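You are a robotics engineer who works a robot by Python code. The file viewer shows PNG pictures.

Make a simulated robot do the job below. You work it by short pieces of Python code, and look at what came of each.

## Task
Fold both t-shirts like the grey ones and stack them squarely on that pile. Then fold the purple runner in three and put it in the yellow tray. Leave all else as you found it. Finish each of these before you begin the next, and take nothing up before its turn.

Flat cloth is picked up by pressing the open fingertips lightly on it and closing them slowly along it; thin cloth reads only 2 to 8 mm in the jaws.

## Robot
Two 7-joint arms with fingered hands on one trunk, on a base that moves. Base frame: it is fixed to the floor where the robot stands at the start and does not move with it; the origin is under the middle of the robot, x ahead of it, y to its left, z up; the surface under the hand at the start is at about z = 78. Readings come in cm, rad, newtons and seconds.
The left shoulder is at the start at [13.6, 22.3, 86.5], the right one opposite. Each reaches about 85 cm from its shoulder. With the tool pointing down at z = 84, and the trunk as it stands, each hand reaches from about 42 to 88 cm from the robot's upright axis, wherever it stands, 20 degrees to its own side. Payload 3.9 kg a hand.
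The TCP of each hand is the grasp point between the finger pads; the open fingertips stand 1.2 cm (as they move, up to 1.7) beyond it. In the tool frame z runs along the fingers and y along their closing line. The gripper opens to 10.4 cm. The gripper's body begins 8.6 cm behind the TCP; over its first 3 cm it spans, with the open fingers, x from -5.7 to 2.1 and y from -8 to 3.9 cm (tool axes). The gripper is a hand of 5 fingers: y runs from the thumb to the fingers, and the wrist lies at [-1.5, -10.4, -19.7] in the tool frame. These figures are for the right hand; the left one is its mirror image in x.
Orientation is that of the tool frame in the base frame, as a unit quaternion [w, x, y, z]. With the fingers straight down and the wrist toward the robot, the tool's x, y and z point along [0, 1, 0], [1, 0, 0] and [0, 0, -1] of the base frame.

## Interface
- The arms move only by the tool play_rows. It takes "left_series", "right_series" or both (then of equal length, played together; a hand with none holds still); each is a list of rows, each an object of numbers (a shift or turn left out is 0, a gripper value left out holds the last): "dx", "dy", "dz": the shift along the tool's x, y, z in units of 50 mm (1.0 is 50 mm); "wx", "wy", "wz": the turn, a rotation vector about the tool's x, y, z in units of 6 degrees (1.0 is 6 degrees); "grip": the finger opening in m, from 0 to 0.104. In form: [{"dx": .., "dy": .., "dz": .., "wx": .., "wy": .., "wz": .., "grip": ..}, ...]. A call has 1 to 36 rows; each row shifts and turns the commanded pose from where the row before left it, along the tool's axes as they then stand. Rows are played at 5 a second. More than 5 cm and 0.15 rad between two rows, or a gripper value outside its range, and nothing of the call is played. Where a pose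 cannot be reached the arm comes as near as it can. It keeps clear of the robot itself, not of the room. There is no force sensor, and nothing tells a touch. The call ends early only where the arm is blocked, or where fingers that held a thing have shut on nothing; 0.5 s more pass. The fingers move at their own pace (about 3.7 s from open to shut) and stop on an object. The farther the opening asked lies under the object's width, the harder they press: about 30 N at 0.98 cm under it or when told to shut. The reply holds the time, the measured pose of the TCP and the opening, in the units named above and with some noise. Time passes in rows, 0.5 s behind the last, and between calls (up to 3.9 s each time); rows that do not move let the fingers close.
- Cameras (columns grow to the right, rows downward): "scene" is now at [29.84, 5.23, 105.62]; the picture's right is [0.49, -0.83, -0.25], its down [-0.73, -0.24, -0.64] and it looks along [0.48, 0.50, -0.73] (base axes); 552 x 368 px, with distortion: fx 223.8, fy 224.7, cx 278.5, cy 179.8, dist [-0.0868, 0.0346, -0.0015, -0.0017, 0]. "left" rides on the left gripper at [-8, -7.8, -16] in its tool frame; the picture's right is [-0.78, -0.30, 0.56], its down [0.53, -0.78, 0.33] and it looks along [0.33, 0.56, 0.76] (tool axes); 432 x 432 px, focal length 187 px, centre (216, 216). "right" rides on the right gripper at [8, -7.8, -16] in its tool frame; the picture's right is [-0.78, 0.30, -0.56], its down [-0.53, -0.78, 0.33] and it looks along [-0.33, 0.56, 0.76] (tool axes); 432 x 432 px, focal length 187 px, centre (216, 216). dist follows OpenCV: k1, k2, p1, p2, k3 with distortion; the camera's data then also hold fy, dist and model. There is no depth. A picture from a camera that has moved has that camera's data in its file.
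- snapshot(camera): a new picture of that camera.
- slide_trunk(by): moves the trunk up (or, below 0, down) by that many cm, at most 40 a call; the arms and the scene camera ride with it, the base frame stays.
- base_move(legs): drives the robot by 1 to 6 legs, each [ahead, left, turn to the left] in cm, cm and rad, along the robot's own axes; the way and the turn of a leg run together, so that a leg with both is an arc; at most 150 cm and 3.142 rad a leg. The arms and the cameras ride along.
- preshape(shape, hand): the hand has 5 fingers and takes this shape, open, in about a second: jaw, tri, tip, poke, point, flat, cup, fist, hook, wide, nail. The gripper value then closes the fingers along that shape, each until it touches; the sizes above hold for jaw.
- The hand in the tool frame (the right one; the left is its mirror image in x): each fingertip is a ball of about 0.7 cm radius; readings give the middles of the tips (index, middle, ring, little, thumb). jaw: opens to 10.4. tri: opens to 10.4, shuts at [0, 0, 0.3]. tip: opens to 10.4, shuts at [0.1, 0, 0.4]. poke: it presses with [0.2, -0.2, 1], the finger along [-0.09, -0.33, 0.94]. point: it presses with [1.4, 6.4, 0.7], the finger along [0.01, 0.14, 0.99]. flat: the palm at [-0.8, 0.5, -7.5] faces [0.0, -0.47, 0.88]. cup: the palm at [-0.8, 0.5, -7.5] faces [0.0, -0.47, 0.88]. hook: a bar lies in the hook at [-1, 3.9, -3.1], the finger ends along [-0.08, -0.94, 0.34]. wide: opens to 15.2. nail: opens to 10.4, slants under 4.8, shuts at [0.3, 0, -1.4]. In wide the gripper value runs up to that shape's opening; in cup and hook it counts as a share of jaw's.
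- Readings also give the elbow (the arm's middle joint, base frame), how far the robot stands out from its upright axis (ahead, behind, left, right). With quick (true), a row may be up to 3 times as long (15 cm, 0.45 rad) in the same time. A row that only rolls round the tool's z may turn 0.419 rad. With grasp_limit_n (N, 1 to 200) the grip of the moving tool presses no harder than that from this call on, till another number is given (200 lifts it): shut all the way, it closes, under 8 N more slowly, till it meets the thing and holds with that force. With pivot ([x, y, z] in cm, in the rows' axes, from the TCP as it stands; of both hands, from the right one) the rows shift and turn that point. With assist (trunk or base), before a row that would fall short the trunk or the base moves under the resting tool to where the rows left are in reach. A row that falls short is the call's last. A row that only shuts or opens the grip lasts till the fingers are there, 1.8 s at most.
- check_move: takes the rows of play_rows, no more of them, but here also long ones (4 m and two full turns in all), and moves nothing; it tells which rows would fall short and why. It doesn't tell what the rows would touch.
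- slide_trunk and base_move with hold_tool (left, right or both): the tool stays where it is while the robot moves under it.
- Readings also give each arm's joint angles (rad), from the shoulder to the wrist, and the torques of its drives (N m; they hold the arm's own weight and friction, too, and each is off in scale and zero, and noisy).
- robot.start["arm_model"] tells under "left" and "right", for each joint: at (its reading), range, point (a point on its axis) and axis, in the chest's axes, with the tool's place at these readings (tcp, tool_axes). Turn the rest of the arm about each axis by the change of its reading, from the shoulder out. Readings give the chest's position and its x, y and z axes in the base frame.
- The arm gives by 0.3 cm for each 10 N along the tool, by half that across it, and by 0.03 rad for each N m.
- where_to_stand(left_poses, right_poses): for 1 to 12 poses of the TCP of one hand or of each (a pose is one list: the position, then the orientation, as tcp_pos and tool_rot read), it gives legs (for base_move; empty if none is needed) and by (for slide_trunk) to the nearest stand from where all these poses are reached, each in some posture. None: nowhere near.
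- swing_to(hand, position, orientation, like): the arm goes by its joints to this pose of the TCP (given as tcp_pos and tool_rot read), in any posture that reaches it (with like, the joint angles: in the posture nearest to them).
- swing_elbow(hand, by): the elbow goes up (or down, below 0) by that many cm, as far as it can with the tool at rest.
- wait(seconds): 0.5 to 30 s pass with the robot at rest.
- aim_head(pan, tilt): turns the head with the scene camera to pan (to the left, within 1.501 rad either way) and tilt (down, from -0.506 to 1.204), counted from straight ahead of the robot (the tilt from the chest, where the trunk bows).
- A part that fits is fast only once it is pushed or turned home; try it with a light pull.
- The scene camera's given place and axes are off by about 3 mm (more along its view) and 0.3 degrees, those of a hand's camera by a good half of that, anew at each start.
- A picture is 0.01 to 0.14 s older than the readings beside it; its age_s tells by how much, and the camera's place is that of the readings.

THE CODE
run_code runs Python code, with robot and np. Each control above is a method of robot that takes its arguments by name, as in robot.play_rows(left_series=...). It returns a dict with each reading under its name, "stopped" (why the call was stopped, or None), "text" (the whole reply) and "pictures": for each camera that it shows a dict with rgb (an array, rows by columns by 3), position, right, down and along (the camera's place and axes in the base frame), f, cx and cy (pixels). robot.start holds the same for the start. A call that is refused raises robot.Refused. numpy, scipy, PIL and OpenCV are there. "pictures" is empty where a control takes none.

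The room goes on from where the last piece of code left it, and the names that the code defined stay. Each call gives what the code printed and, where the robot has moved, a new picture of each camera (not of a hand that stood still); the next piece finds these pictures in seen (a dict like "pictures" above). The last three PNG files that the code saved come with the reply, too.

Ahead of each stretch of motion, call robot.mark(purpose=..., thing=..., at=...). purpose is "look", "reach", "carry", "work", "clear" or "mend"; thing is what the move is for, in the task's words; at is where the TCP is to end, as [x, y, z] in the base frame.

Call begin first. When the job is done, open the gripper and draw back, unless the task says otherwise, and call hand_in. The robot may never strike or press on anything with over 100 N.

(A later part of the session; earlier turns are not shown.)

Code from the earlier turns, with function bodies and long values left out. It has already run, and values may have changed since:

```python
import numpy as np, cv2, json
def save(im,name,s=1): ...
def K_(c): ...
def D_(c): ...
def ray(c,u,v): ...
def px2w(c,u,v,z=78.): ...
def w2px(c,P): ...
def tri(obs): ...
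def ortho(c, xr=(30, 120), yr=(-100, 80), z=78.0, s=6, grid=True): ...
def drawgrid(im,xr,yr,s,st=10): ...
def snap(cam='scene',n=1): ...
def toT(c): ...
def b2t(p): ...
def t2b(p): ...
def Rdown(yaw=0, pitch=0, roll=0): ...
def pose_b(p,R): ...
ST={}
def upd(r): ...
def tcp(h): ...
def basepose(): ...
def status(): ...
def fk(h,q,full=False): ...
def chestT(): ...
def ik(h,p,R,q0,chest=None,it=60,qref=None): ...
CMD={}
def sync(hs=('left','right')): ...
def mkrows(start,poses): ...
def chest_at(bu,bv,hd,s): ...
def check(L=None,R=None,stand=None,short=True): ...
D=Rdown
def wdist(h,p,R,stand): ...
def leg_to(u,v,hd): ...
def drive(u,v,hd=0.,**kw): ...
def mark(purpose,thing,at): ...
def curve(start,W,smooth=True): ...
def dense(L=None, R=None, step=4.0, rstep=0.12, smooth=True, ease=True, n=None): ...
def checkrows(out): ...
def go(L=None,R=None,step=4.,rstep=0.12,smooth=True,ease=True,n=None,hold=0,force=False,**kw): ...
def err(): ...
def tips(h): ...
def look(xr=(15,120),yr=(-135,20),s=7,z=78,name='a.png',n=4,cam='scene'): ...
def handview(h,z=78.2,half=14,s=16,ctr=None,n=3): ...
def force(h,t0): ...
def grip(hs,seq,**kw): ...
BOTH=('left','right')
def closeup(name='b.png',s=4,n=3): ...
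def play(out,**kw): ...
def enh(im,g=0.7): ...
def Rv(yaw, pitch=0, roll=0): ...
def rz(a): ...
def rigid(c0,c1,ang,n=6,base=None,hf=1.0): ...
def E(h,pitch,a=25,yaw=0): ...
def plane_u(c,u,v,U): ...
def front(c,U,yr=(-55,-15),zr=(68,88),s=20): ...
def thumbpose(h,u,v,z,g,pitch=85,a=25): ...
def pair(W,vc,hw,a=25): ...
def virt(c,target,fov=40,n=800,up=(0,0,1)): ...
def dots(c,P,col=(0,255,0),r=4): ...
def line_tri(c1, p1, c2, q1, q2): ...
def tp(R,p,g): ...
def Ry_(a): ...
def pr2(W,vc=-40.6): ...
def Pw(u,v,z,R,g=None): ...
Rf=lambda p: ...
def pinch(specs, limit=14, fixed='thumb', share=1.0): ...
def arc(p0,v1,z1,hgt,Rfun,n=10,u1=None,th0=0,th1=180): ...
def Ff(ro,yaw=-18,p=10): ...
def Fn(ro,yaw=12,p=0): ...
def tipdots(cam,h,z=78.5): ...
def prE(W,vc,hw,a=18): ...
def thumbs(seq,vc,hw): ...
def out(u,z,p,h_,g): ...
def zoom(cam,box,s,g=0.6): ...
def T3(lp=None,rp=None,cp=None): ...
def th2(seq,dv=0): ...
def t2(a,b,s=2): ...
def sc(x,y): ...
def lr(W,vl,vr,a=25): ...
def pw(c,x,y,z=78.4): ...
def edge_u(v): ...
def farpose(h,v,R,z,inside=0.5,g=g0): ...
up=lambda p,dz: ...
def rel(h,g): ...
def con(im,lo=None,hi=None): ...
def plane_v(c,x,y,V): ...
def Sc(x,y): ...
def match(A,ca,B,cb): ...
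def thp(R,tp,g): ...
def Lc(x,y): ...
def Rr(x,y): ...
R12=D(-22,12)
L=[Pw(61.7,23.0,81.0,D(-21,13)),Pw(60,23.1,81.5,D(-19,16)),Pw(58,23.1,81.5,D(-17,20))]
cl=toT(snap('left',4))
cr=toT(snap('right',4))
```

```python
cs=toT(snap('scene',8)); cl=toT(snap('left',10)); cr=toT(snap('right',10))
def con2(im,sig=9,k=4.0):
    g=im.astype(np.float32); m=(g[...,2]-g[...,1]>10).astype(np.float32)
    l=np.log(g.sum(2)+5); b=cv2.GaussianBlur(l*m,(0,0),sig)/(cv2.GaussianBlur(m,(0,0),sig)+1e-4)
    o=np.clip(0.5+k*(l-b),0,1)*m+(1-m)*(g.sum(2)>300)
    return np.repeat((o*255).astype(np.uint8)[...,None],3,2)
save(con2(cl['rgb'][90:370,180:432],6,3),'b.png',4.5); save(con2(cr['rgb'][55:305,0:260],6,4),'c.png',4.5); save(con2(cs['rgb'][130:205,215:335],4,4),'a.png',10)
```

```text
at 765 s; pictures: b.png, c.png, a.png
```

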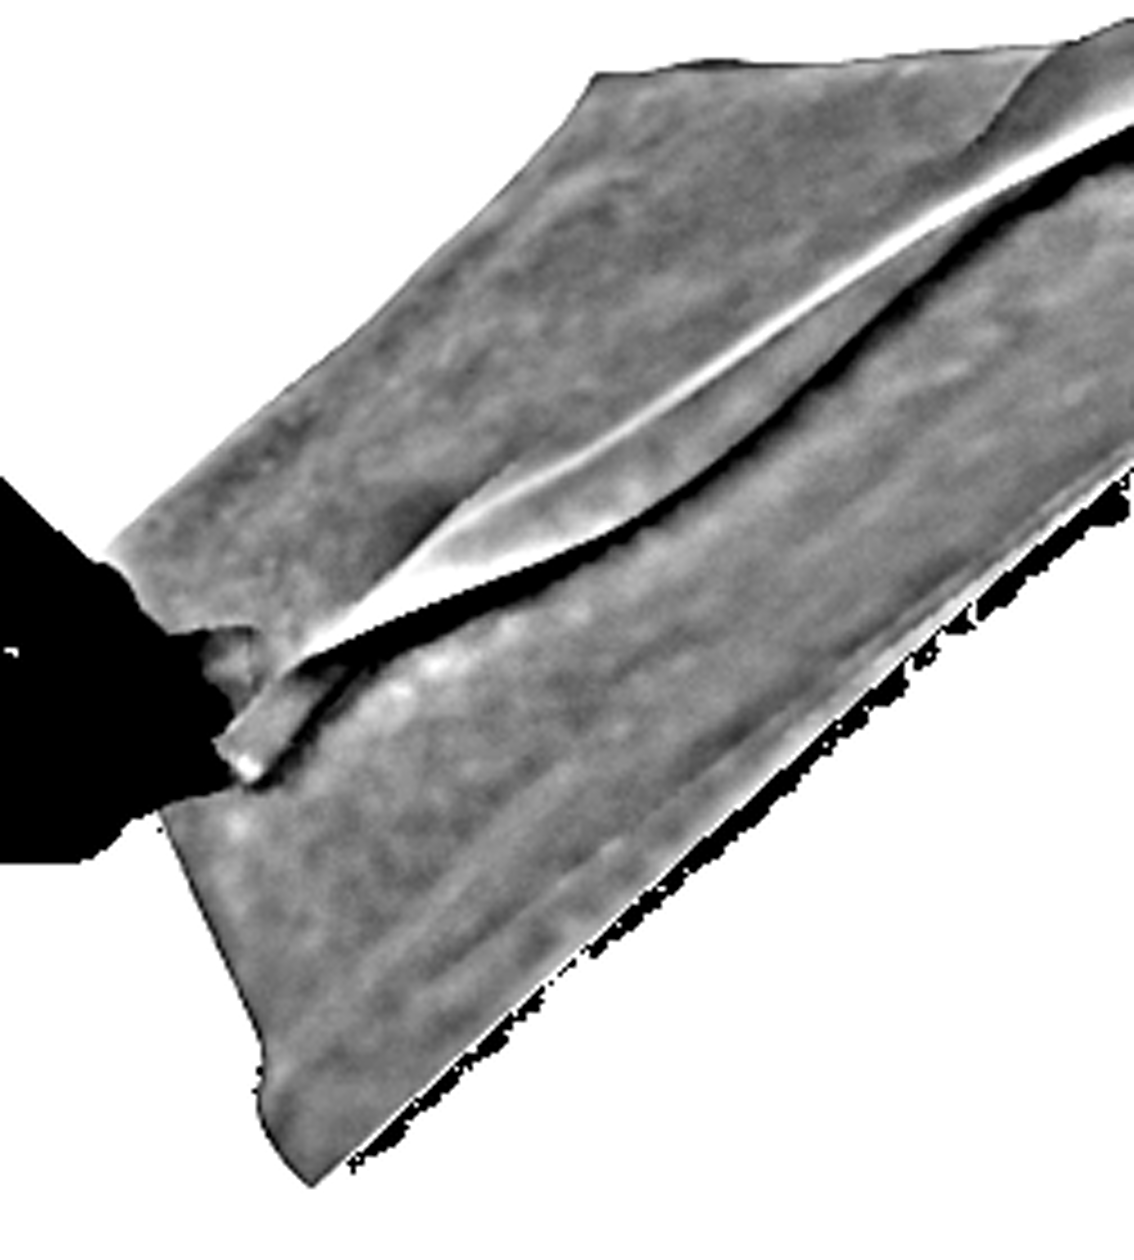

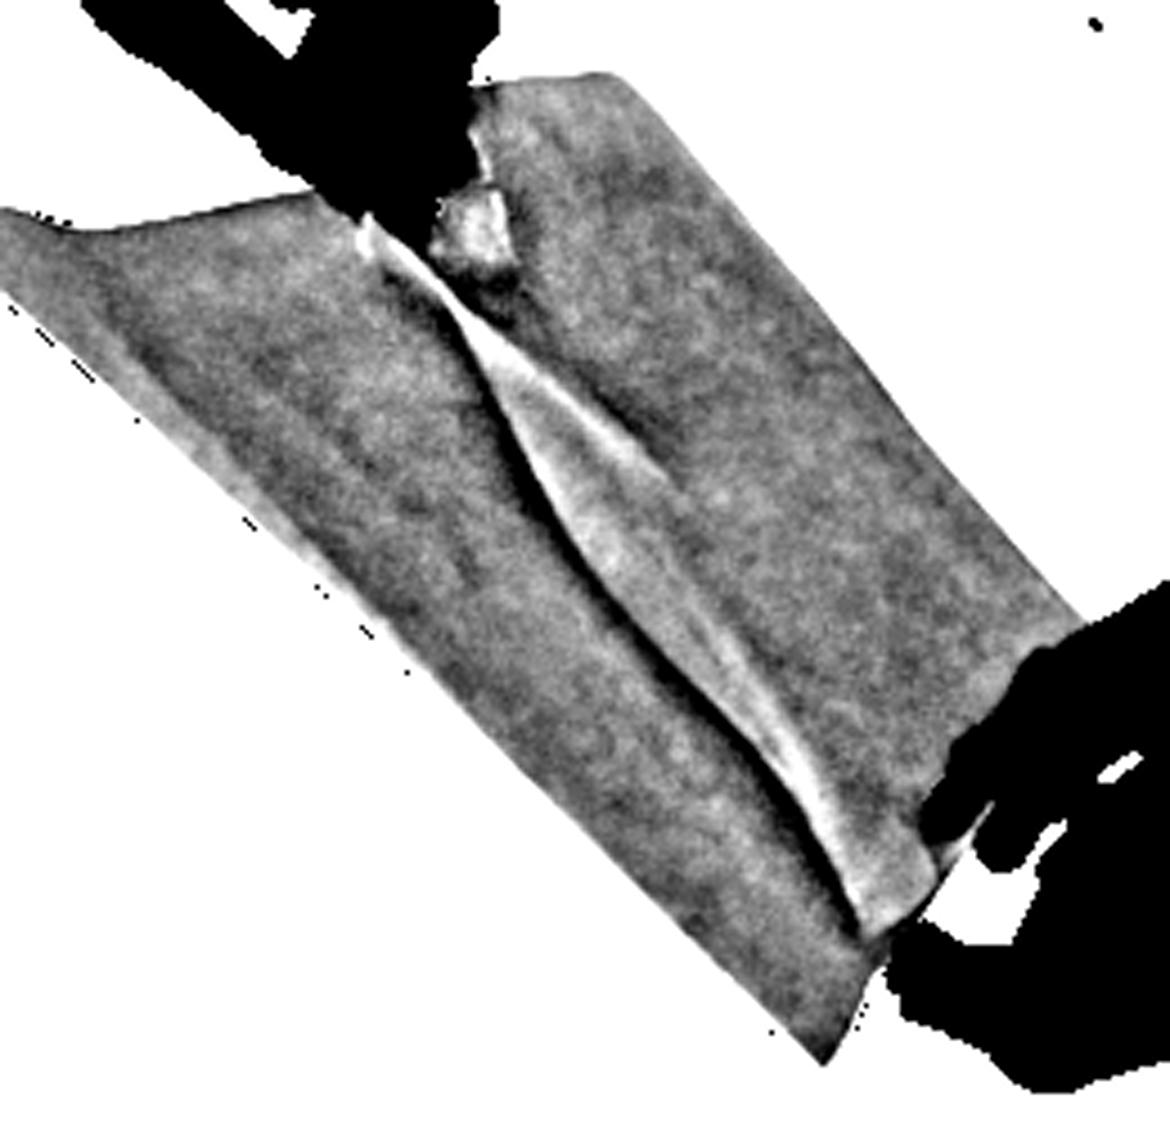

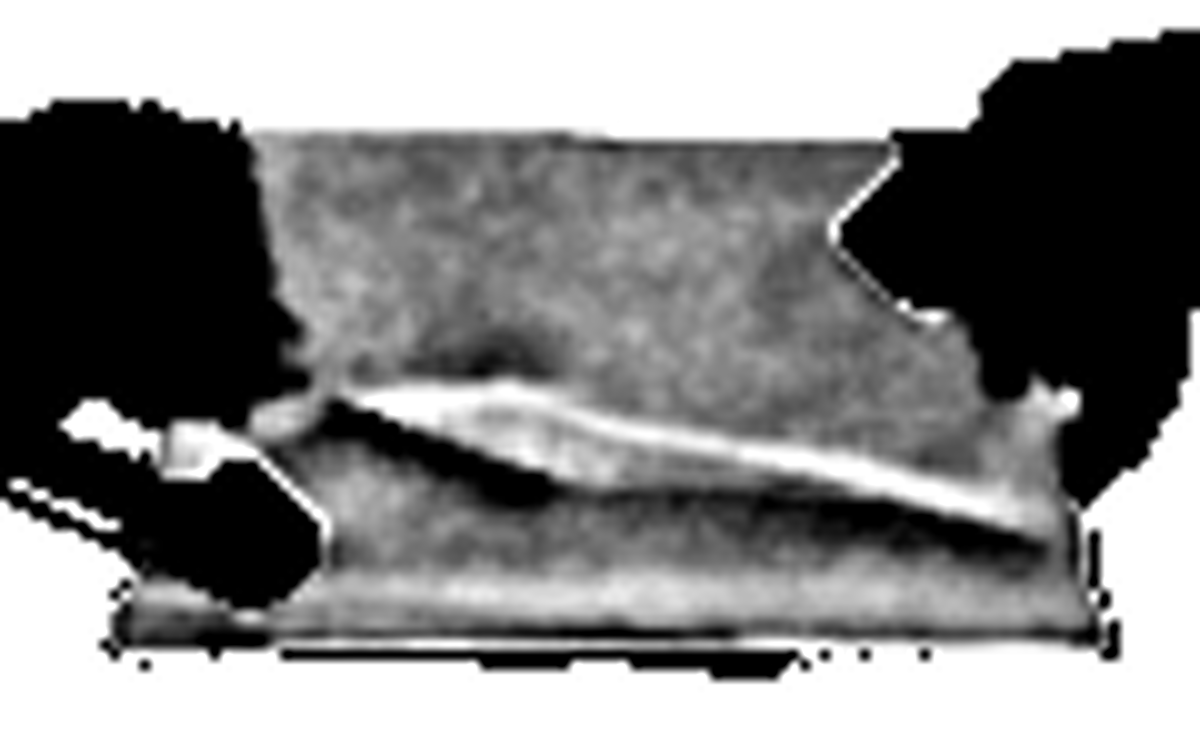

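```python
p0,R0=CMD['left'][0].copy(),CMD['left'][1]
mark('clear','purple runner',(58,23,84))
W=[(p0+np.array([0,0,-0.2]),R0,1.3),(p0+np.array([-0.1,0,-0.3]),R0,1.8),(p0+np.array([-0.2,0,-0.2]),R0,2.3),(p0+np.array([-0.4,0,0.3]),R0,2.8),(p0+np.array([-0.4,0,1.5]),R0,3.3)]
try: go(W,None,n=len(W),ease=False,smooth=False)
except RuntimeError as e: print(e); sync()
RL=D(-15,0);RR=D(15,0)
mark('reach','purple runner',(66.5,21.7,84))
L=[Pw(60,22.5,85.5,D(-16,10),4.2),Pw(66.5,21.7,84.5,RL,4.8)];R=[Pw(59,1.2,86,RR,3.5),Pw(66.5,1.9,84.5,RR,4.8)]
go(L,R,step=2)
status()
cs=toT(snap('scene',6)); cl=toT(snap('left',8)); cr=toT(snap('right',8))
ims=[]
for c,h in ((cl,'left'),(cr,'right')):
    im=drawgrid(con2(np.array(ortho(c,(46,76),(-6,30),z=79,s=20,grid=False)),14,3.5).copy(),(46,76),(-6,30),20)
    im=np.array(im)
    for hh in BOTH:
        for t in tips(hh)[[0,1,2,4]]: cv2.circle(im,(int((30-t[1])*20),int((76-t[0])*20)),4,(0,255,0),-1)
    ims.append(im)
save(np.hstack(ims),'a.png')
save(enh(cl['rgb']),'b.png',2); save(enh(cr['rgb']),'c.png',2)
```

```text
t 769.3 stopped None base [3.0740e+00 1.1097e+01 5.0000e-03] chest [  3.5  11.  110. ] bow 6.5 trunk [-21.6, 17.5] out [70.0, 41.0, 38.0, 37.0] head [-0.002, 0.798]
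left [66.5  21.69 84.53] z [ 0. -0. -1.] y [ 0.97 -0.26  0.  ] grip 4.76 elbow [34. 42. 92.] q [ 1.05  0.29 -0.67  1.43  0.56 -1.42  0.35]
right [66.48  1.96 84.54] z [ 0.  0. -1.] y [0.97 0.26 0.01] grip 4.72 elbow [ 34. -18.  92.] q [ 1.05  0.26 -0.66  1.43  0.52 -1.44  0.37]
at 769 s; pictures: scene, right, left, a.png, b.png, c.png
```

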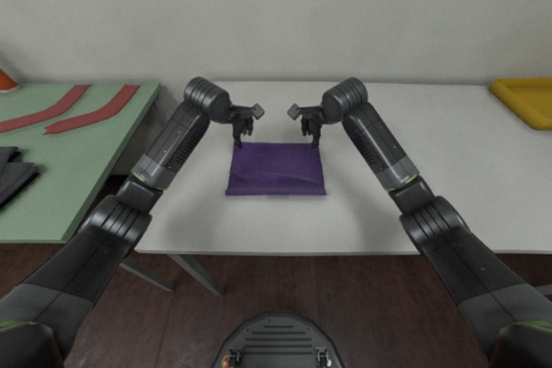

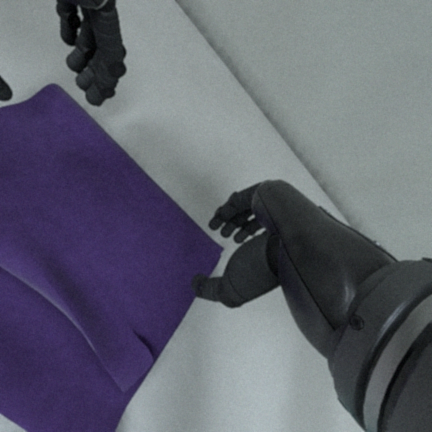

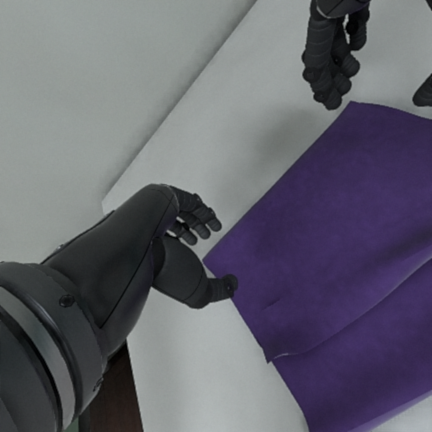

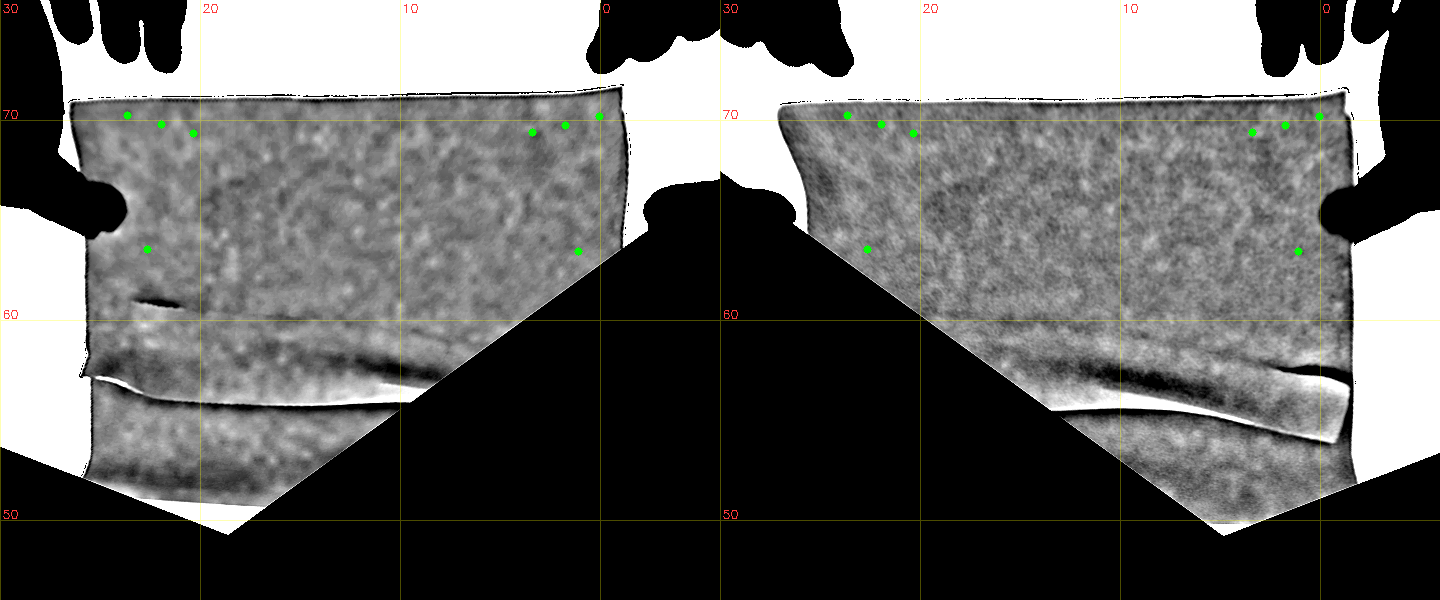

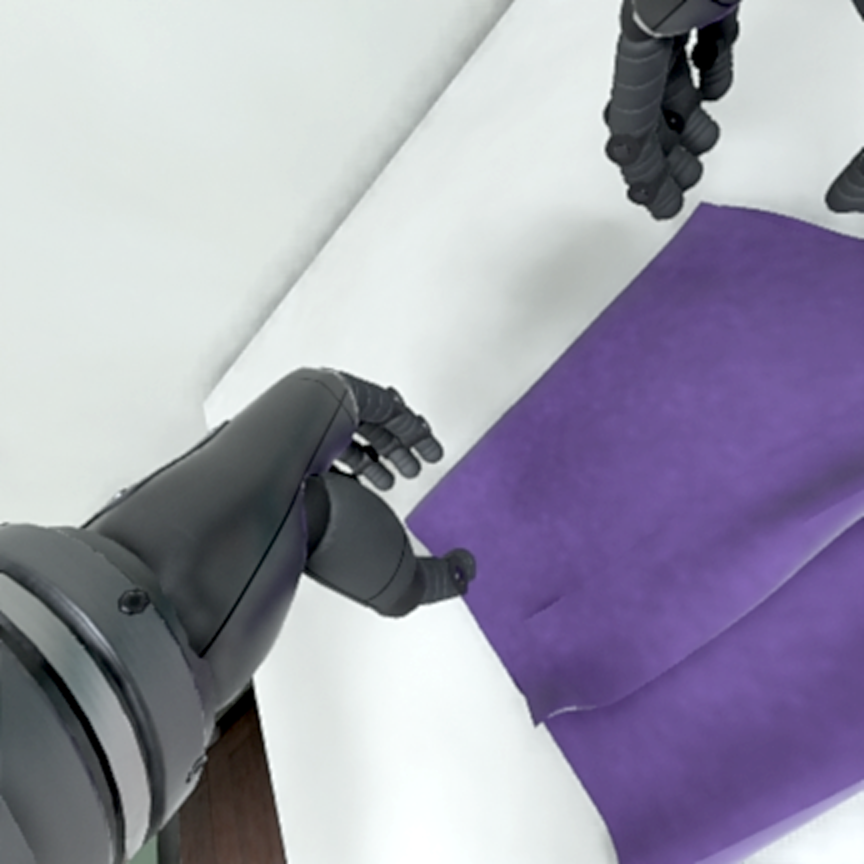

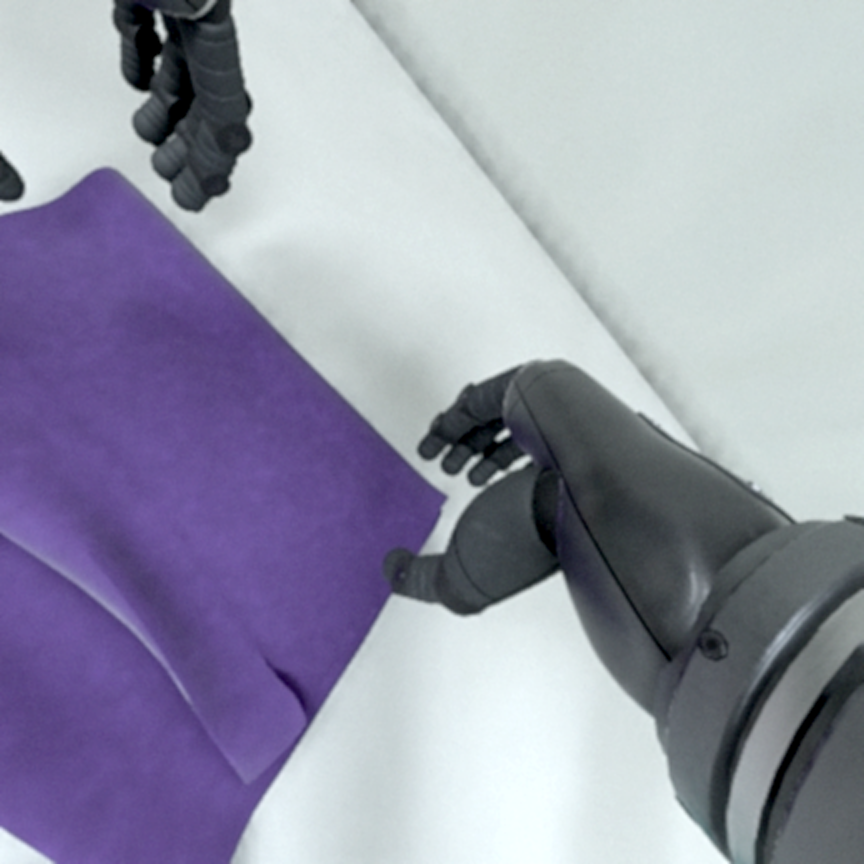

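```python
RL=D(-15,0.8);RR=D(15,0.8); g=4.8
pl=np.array([65.8,21.2,79.22]); pr=np.array([66.0,2.5,79.22])
go([(pl+[0,0,1.5],RL,g),(pl,RL,g)],[(pr+[0,0,1.5],RR,g),(pr,RR,g)],step=1.2)
print(tips('left').round(2)[[0,1,4]],tips('right').round(2)[[0,1,4]],tcp('left')[0],tcp('right')[0])
gs=(4.3,3.8,3.3,2.8)
go([(pl,RL,x) for x in gs],[(pr,RR,x) for x in gs],n=4,ease=False,smooth=False,grasp_limit_n=14)
print(tips('left').round(2)[[0,1,4]],tips('right').round(2)[[0,1,4]],ST['left_grip_width'],ST['right_grip_width'])
cl=toT(snap('left',2)); cr=toT(snap('right',2))
save(enh(cl['rgb']),'b.png',2); save(enh(cr['rgb']),'c.png',2)
```

```text
[[68.62 19.87 79.01]
 [69.06 21.45 78.99]
 [62.71 22.09 79.07]] [[68.83  3.95 78.97]
 [69.19  2.3  78.98]
 [62.87  1.67 79.04]] [65.79557928 21.23591646 79.34      ] [65.93824261  2.53163226 79.36      ]
STOPPED: stopped in row 4 (left hand): the held thing left the tool; the commanded pose is now the measured one | t: 773.1
left_tcp_pos: [50.98, 46.68, 79.37]
left_tool_rot: [0.004, 0.646, 0.763, 0.005]
left_grip_width: 2.55
left_shape: jaw
left_fingertips: [[-0.68, 2.09, 0.42], [1.07, 2.05, 0.4], [2.77, 2.15, -0.03], [4.36, 2.34, -1.15], [0.0, -2.11, 0.27]]
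left_joint angles: [0.958, 0.293, -0.695, 1.426, 0.497, -1.316, 0.367]
left_joint torques: [23.22, 0.09, 3.96, 5.17, -0.33, 0.38, -0.04]
left_elbow: [11.6, 51.1, 89.7]
right_tcp_pos: [58.93, 29.73, 79.34]
right_tool_rot: [0.002, 0.426, 0.905, 0.005]
rig
Traceback (most recent call last):
  File "code226", line 6, in <module>
    go([(pl,RL,x) for x in gs],[(pr,RR,x) for x in gs],n=4,ease=False,smooth=False,grasp_limit_n=14)
    ~~^^^^^^^^^^^^^^^^^^^^^^^^^^^^^^^^^^^^^^^^^^^^^^^^^^^^^^^^^^^^^^^^^^^^^^^^^^^^^^^^^^^^^^^^^^^^^^
  File "code16", line 49, in go
    return play(out,**kw)
  File "code31", line 6, in play
    if r['stopped']: raise RuntimeError('stopped: '+str(r['stopped']))
                     ^^^^^^^^^^^^^^^^^^^^^^^^^^^^^^^^^^^^^^^^^^^^^^^^^
RuntimeError: stopped: stopped in row 4 (left hand): the held thing left the tool; the commanded pose is now the measured one
at 773 s; pictures: scene, right, left
```

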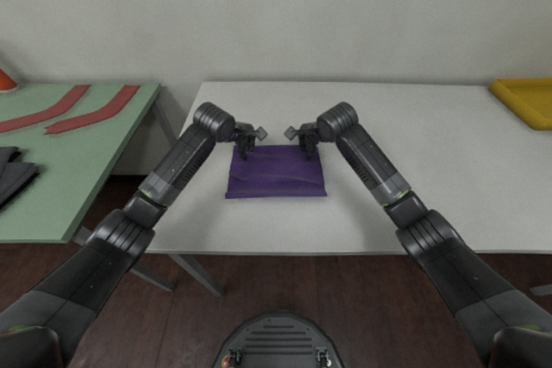

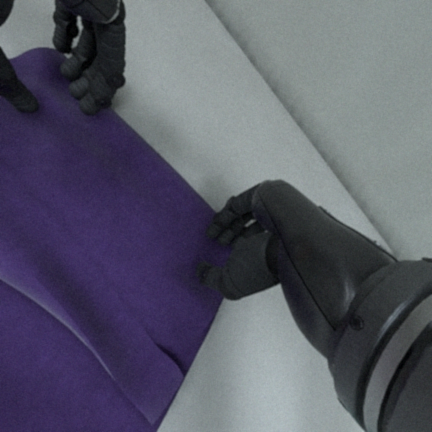

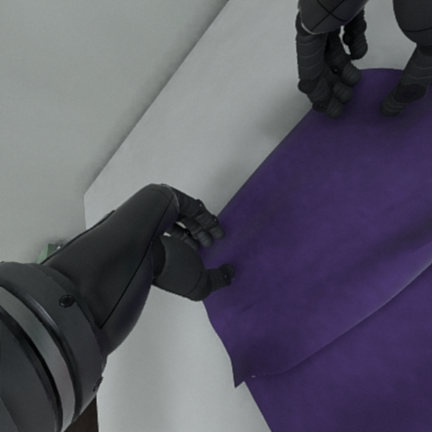

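```python
sync()
mark('mend','purple runner',(67.8,21.2,79.2))
g=5.2
def hop(h,tgt,R1,g1,n=7):
    p0,R0=CMD[h][0].copy(),CMD[h][1]; g0=max(1.3,ST[h+'_grip_width'])
    W=[(p0+[0,0,0.9],R0,g0)]
    for i in range(1,n+1):
        f=i/n; W.append((np.r_[(1-f)*p0[:2]+f*np.array(tgt[:2]),tgt[2]],R1,g0+(g1-g0)*f))
    return W
RL=D(-13,1);RR=D(13,1)
L=hop('left',(67.7,21.4,81.4),RL,g);R=hop('right',(68.1,2.3,81.4),RR,g)
go(L,R,n=len(L),ease=False,smooth=False)
print(ST['left_fingertips'],ST['right_fingertips']); print(tips('left').round(2)[[0,1,2,4]],tips('right').round(2)[[0,1,2,4]])
cs=toT(snap('scene',4)); cl=toT(snap('left',6)); cr=toT(snap('right',6))
def twin(z=79,ur=(52,78),vr=(-6,30)):
    ims=[]
    for c in (cl,cr):
        im=np.array(drawgrid(con2(np.array(ortho(c,ur,vr,z=z,s=20,grid=False)),14,3).copy(),ur,vr,20))
        for hh in BOTH:
            for t in tips(hh)[[0,1,2,4]]: cv2.circle(im,(int((vr[1]-t[1])*20),int((ur[1]-t[0])*20)),4,(0,200,0),-1)
        ims.append(im)
    return np.hstack(ims)
save(twin(78.8),'a.png')
save(enh(cl['rgb']),'b.png',2); save(enh(cr['rgb']),'c.png',2)
```

```text
[[-0.58, 3.29, 0.41], [1.14, 3.22, 0.39], [2.78, 3.41, 0.0], [4.22, 3.67, -1.19], [0.0, -3.36, 0.25]] [[0.65, 3.32, 0.43], [-1.16, 3.29, 0.39], [-2.85, 3.37, 0.09], [-4.3, 3.59, -1.24], [0.08, -3.37, 0.35]]
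[[70.82 20.07 80.97]
 [71.14 21.76 80.99]
 [71.69 23.31 81.38]
 [64.47 22.14 81.03]] [[71.27  3.73 81.  ]
 [71.66  1.96 81.04]
 [72.11  0.33 81.35]
 [64.89  1.66 80.98]]
at 775 s; pictures: scene, right, left, a.png, b.png, c.png
```

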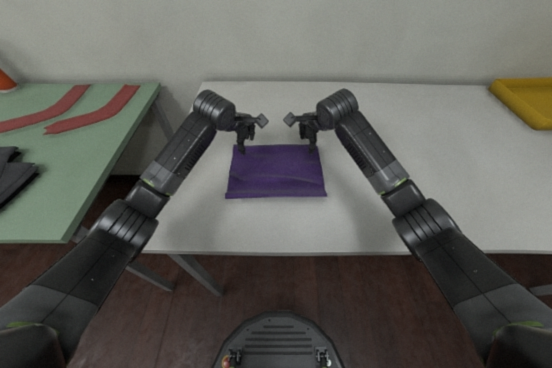

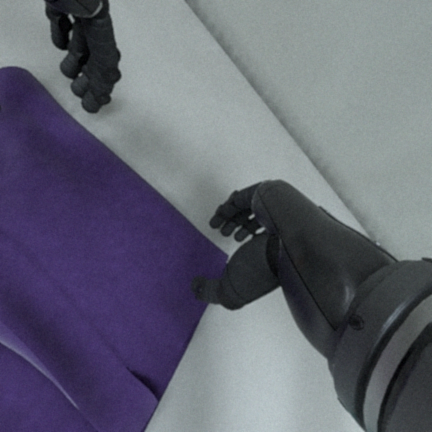

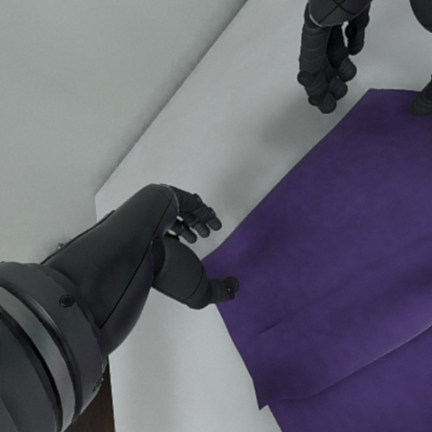

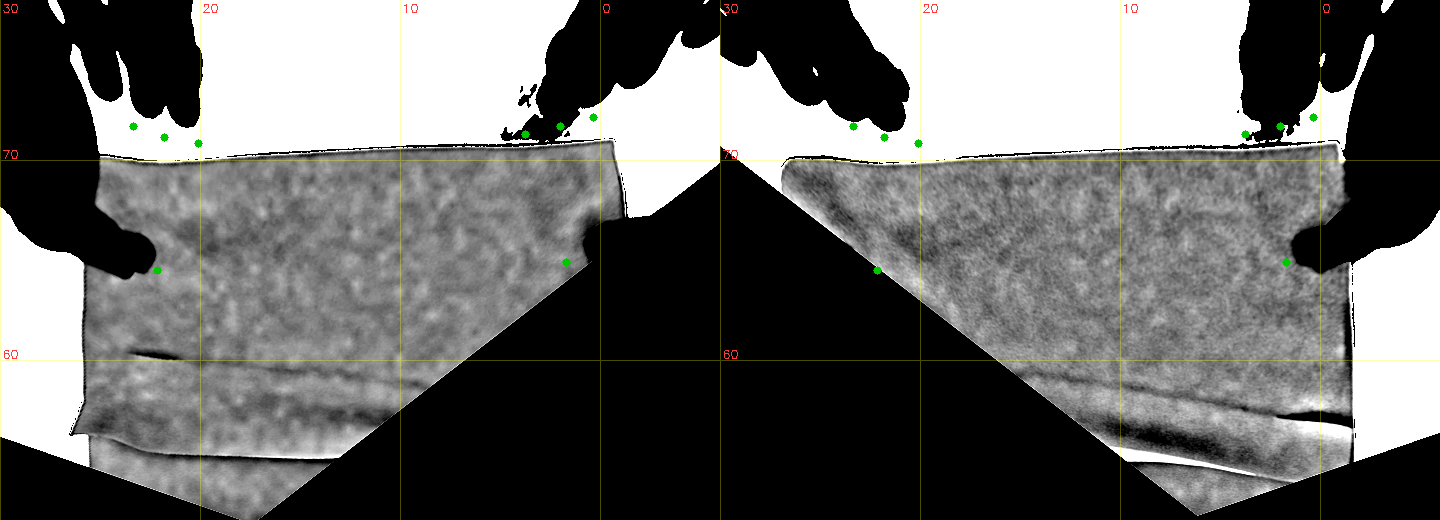

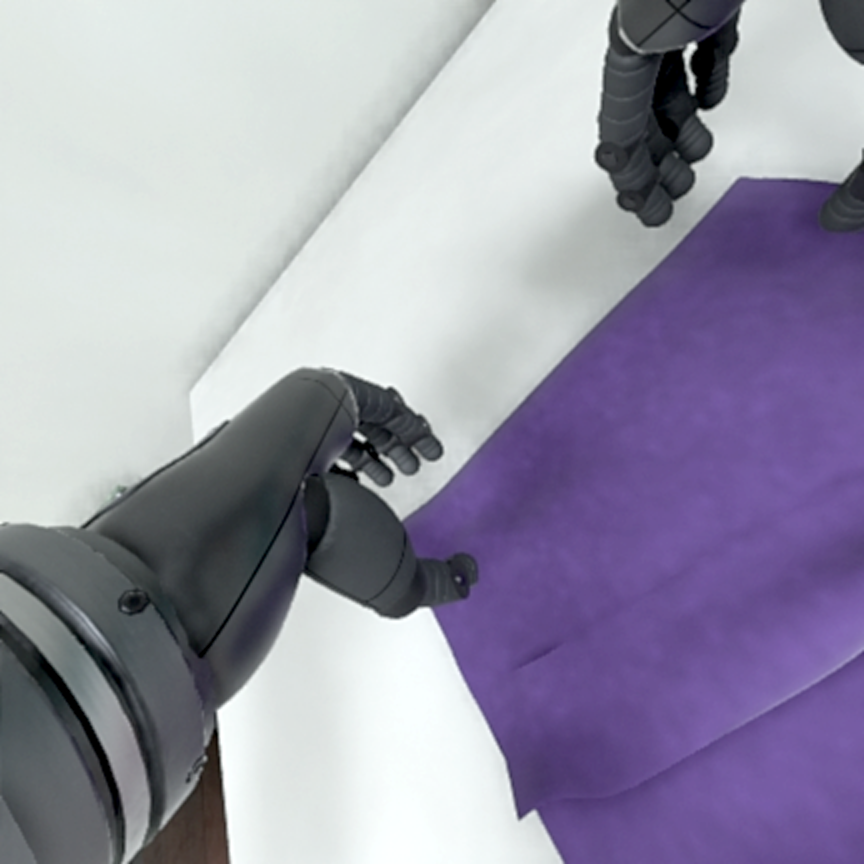

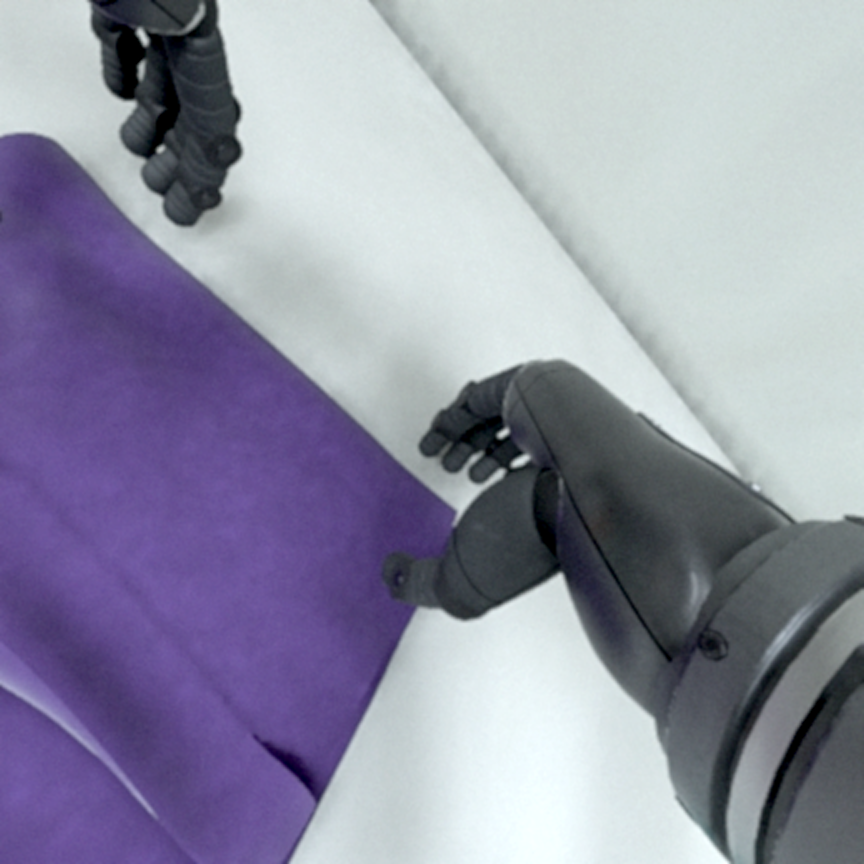

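```python
RL=D(-13,1.0);RR=D(13,0.5); g=5.2
pl=np.array([67.7,21.4,79.08]); pr=np.array([68.4,2.3,79.08])
go([(pl+[0,0,0.9],RL,g),(pl,RL,g)],[(pr+[0,0,0.9],RR,g),(pr,RR,g)],step=0.9)
print(tips('left').round(2)[[0,1,4]],tips('right').round(2)[[0,1,4]],tcp('left')[0],tcp('right')[0])
def flat(R): y=R[:,1].copy(); y[2]=0; return y/np.linalg.norm(y)
gs=(4.7,4.2,3.7,3.2,2.7)
try: go([(pl-flat(RL)*(g-x)/2,RL,x) for x in gs],[(pr-flat(RR)*(g-x)/2,RR,x) for x in gs],n=len(gs),ease=False,smooth=False,grasp_limit_n=14)
except RuntimeError as e: print(str(e)[:80]); sync()
print(tips('left').round(2)[[0,1,4]],tips('right').round(2)[[0,1,4]],ST['left_grip_width'],ST['right_grip_width'])
cl=toT(snap('left',1)); cr=toT(snap('right',1))
save(enh(cl['rgb']),'b.png',2); save(enh(cr['rgb']),'c.png',2)
```

```text
[[70.81 20.07 78.97]
 [71.13 21.76 78.99]
 [64.41 22.27 78.98]] [[71.48  3.74 78.88]
 [71.87  1.97 78.92]
 [65.03  1.4  78.98]] [67.73253289 21.38360092 79.33      ] [68.39664241  2.35282957 79.3       ]
[[68.05 20.57 78.98]
 [68.72 22.2  78.89]
 [64.99 21.87 79.1 ]] [[69.16  3.25 78.94]
 [69.49  1.56 78.91]
 [65.04  1.69 79.09]] 2.76 3.11
at 779 s; pictures: scene, right, left, b.png, c.png
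```

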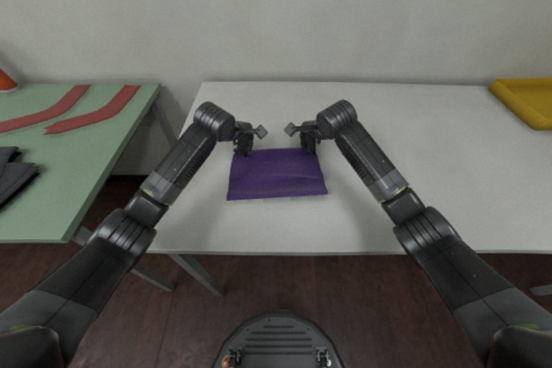

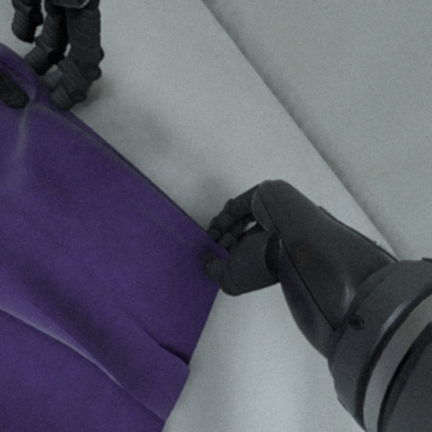

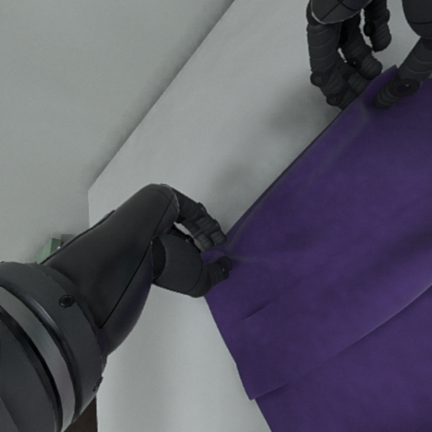

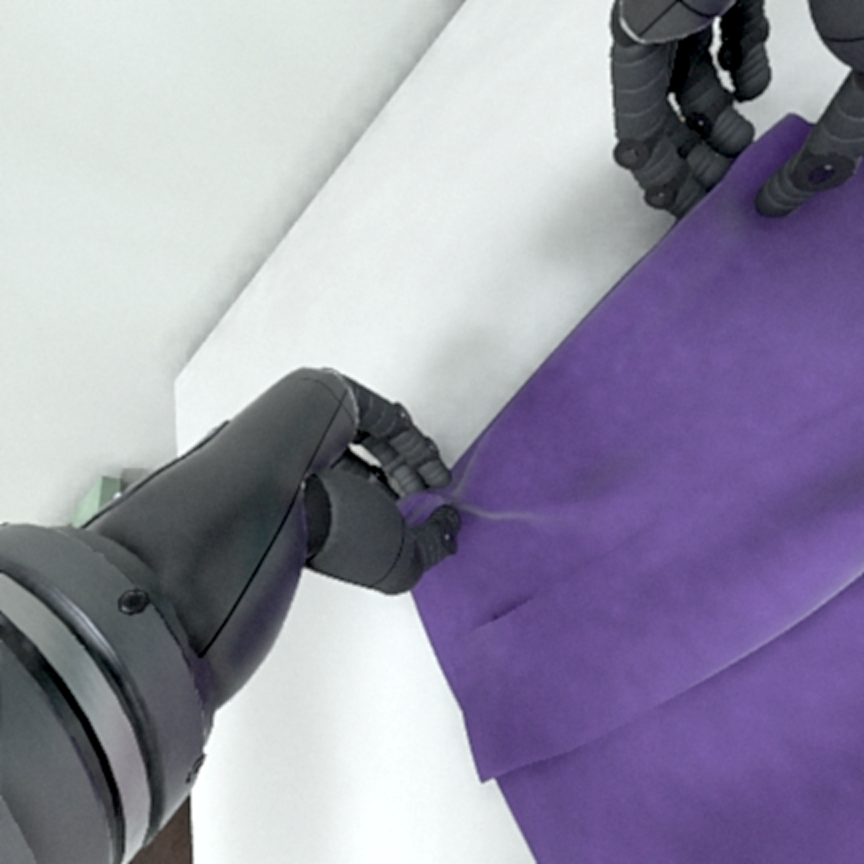

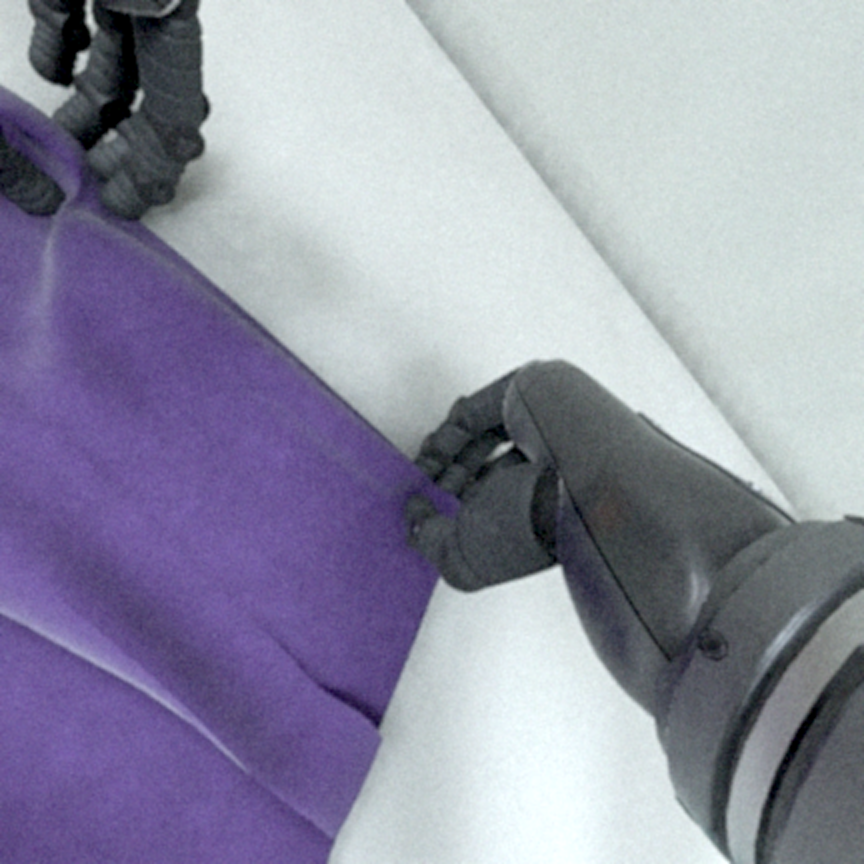

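```python
mark('reach','purple runner',CMD['left'][0])
pl=CMD['left'][0].copy(); pr=CMD['right'][0].copy()
try:
    go([(pl-flat(RL)*d,RL,x) for d,x in ((0.1,2.2),(0.2,1.7),(0.25,1.3))],[(pr-flat(RR)*d,RR,x) for d,x in ((0.15,2.2),(0.3,1.7),(0.4,1.3))],n=3,ease=False,smooth=False,grasp_limit_n=15)
    grip(BOTH,[0,0],grasp_limit_n=15)
except RuntimeError as e: print(str(e)[:80]); sync()
print(ST['left_grip_width'],ST['right_grip_width'], tips('left').round(2)[[0,1,4]],tips('right').round(2)[[0,1,4]])
if min(ST['left_grip_width'],ST['right_grip_width'])>0.25:
    pl=CMD['left'][0].copy(); pr=CMD['right'][0].copy()
    mark('carry','purple runner',pl+[-0.8,0,5])
    go([(pl+[-0.1,0,1.5],RL),(pl+[-0.8,0,5],RL)],[(pr+[-0.1,0,1.5],RR),(pr+[-0.8,0,5],RR)],step=1.0)
status()
cs=toT(snap('scene',4));cl=toT(snap('left',3)); cr=toT(snap('right',3))
save(enh(cs['rgb'][110:215,205:345]),'a.png',8);save(enh(cl['rgb']),'b.png',2); save(enh(cr['rgb']),'c.png',2)
```

```text
0.8 0.7 [[67.1  20.87 78.99]
 [67.67 22.4  78.92]
 [65.59 21.66 79.18]] [[67.65  2.99 79.  ]
 [67.98  1.28 79.02]
 [66.35  2.1  79.21]]
t 783.9 stopped None base [3.0740e+00 1.1097e+01 5.0000e-03] chest [  3.5  11.  110. ] bow 6.5 trunk [-21.6, 17.5] out [68.0, 41.0, 38.0, 37.0] head [-0.002, 0.798]
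left [65.47 21.72 84.07] z [ 0.02 -0.   -1.  ] y [ 0.97 -0.23  0.02] grip 0.24 elbow [33. 42. 91.] q [ 1.01  0.3  -0.66  1.5   0.5  -1.44  0.4 ]
right [66.02  1.98 84.04] z [ 0.  0. -1.] y [0.97 0.23 0.  ] grip 0.66 elbow [ 34. -18.  91.] q [ 1.02  0.25 -0.66  1.45  0.48 -1.45  0.4 ]
at 784 s; pictures: scene, right, left, a.png, b.png, c.png
```

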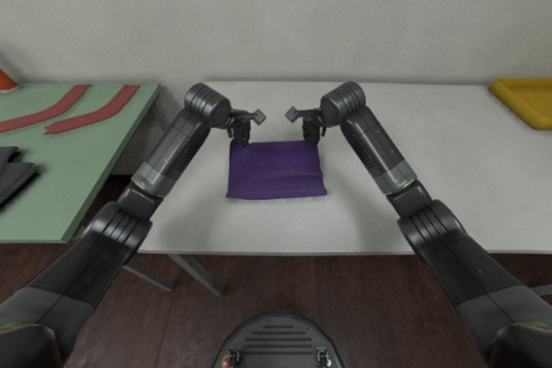

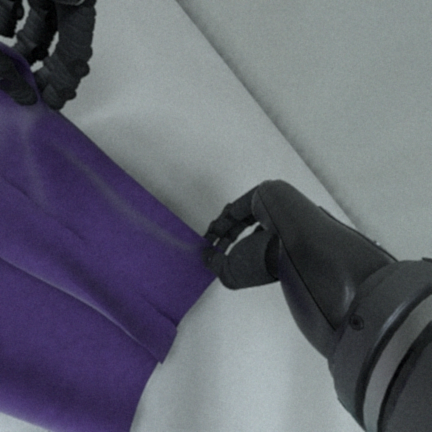

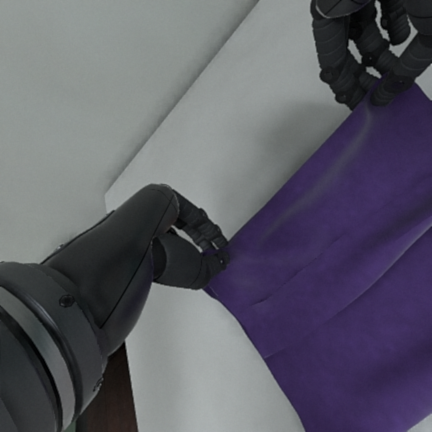

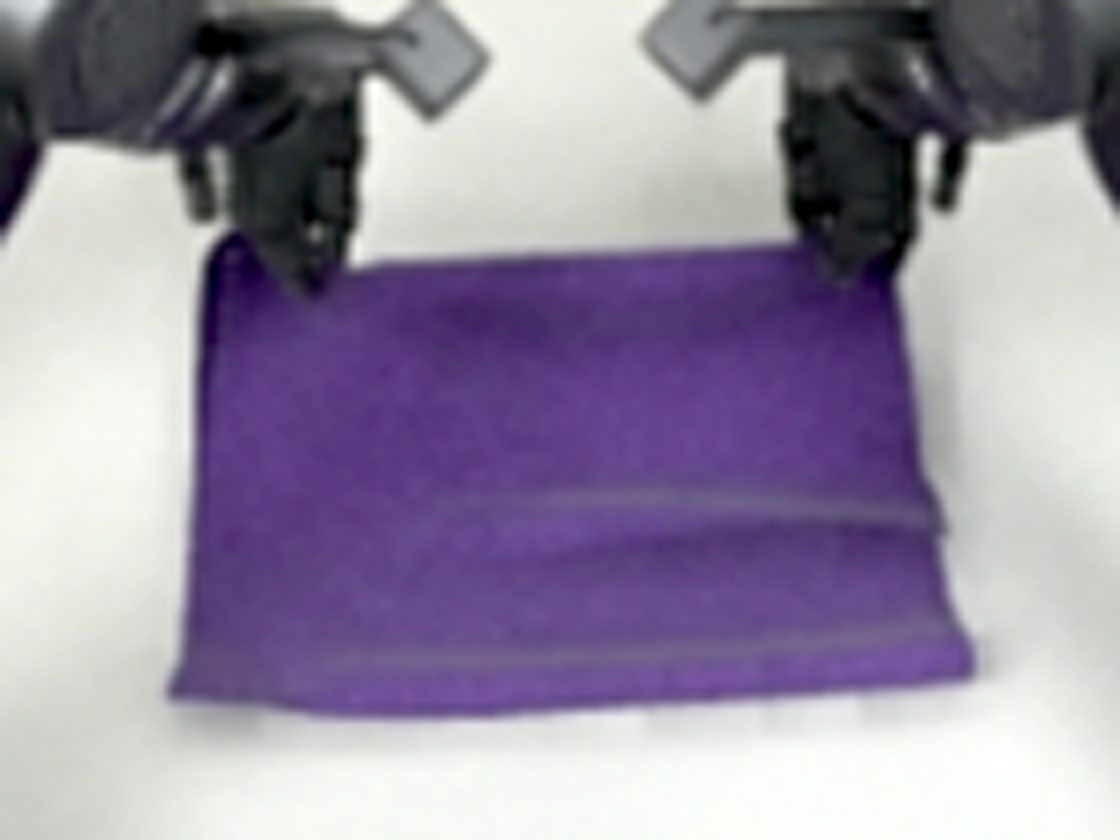

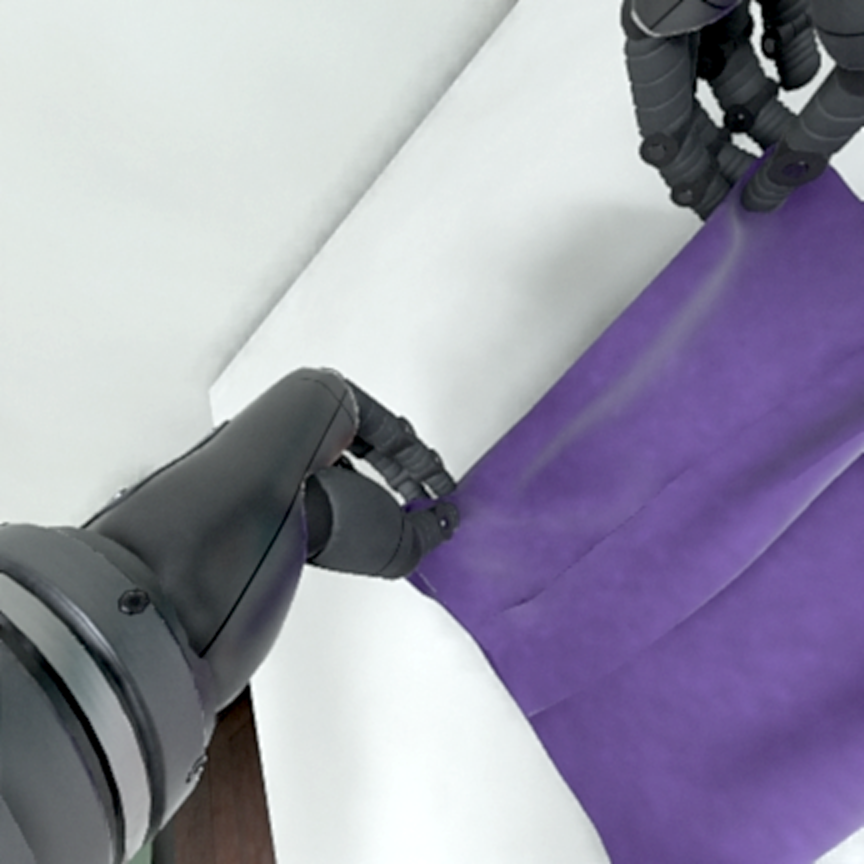

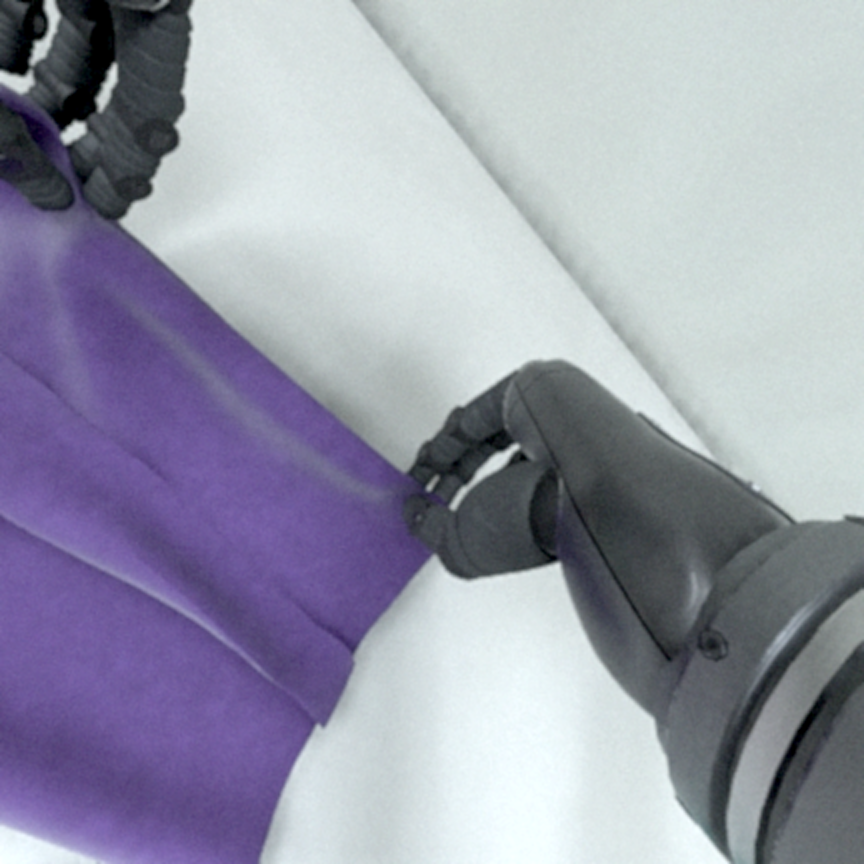

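```python
L=[Pw(63.5,21.7,88,RL),Pw(59.5,21.7,92.5,RL)];R=[Pw(64,2.0,88,RR),Pw(60,2.0,92.5,RR)]
try: go(L,R,step=1.3)
except RuntimeError as e: print(str(e)[:80]); sync()
status()
cs=toT(snap('scene',4));cl=toT(snap('left',3)); cr=toT(snap('right',3))
save(enh(cs['rgb'][100:215,205:345]),'a.png',8);save(enh(cl['rgb']),'b.png',2); save(enh(cr['rgb']),'c.png',2)
```

```text
t 786.8 stopped None base [3.0740e+00 1.1097e+01 5.0000e-03] chest [  3.4  11.  110. ] bow 6.5 trunk [-21.6, 17.5] out [62.0, 41.0, 39.0, 37.0] head [-0.002, 0.798]
left [59.51 21.69 92.45] z [ 0.02 -0.   -1.  ] y [ 0.97 -0.23  0.02] grip 0.28 elbow [34. 43. 93.] q [ 1.06  0.33 -0.6   1.78  0.57 -1.74  0.5 ]
right [60.01  2.08 92.49] z [ 0.01  0.   -1.  ] y [0.97 0.23 0.01] grip 0.66 elbow [ 34. -19.  93.] q [ 1.08  0.28 -0.6   1.74  0.53 -1.76  0.5 ]
at 787 s; pictures: scene, right, left, a.png, b.png, c.png
```

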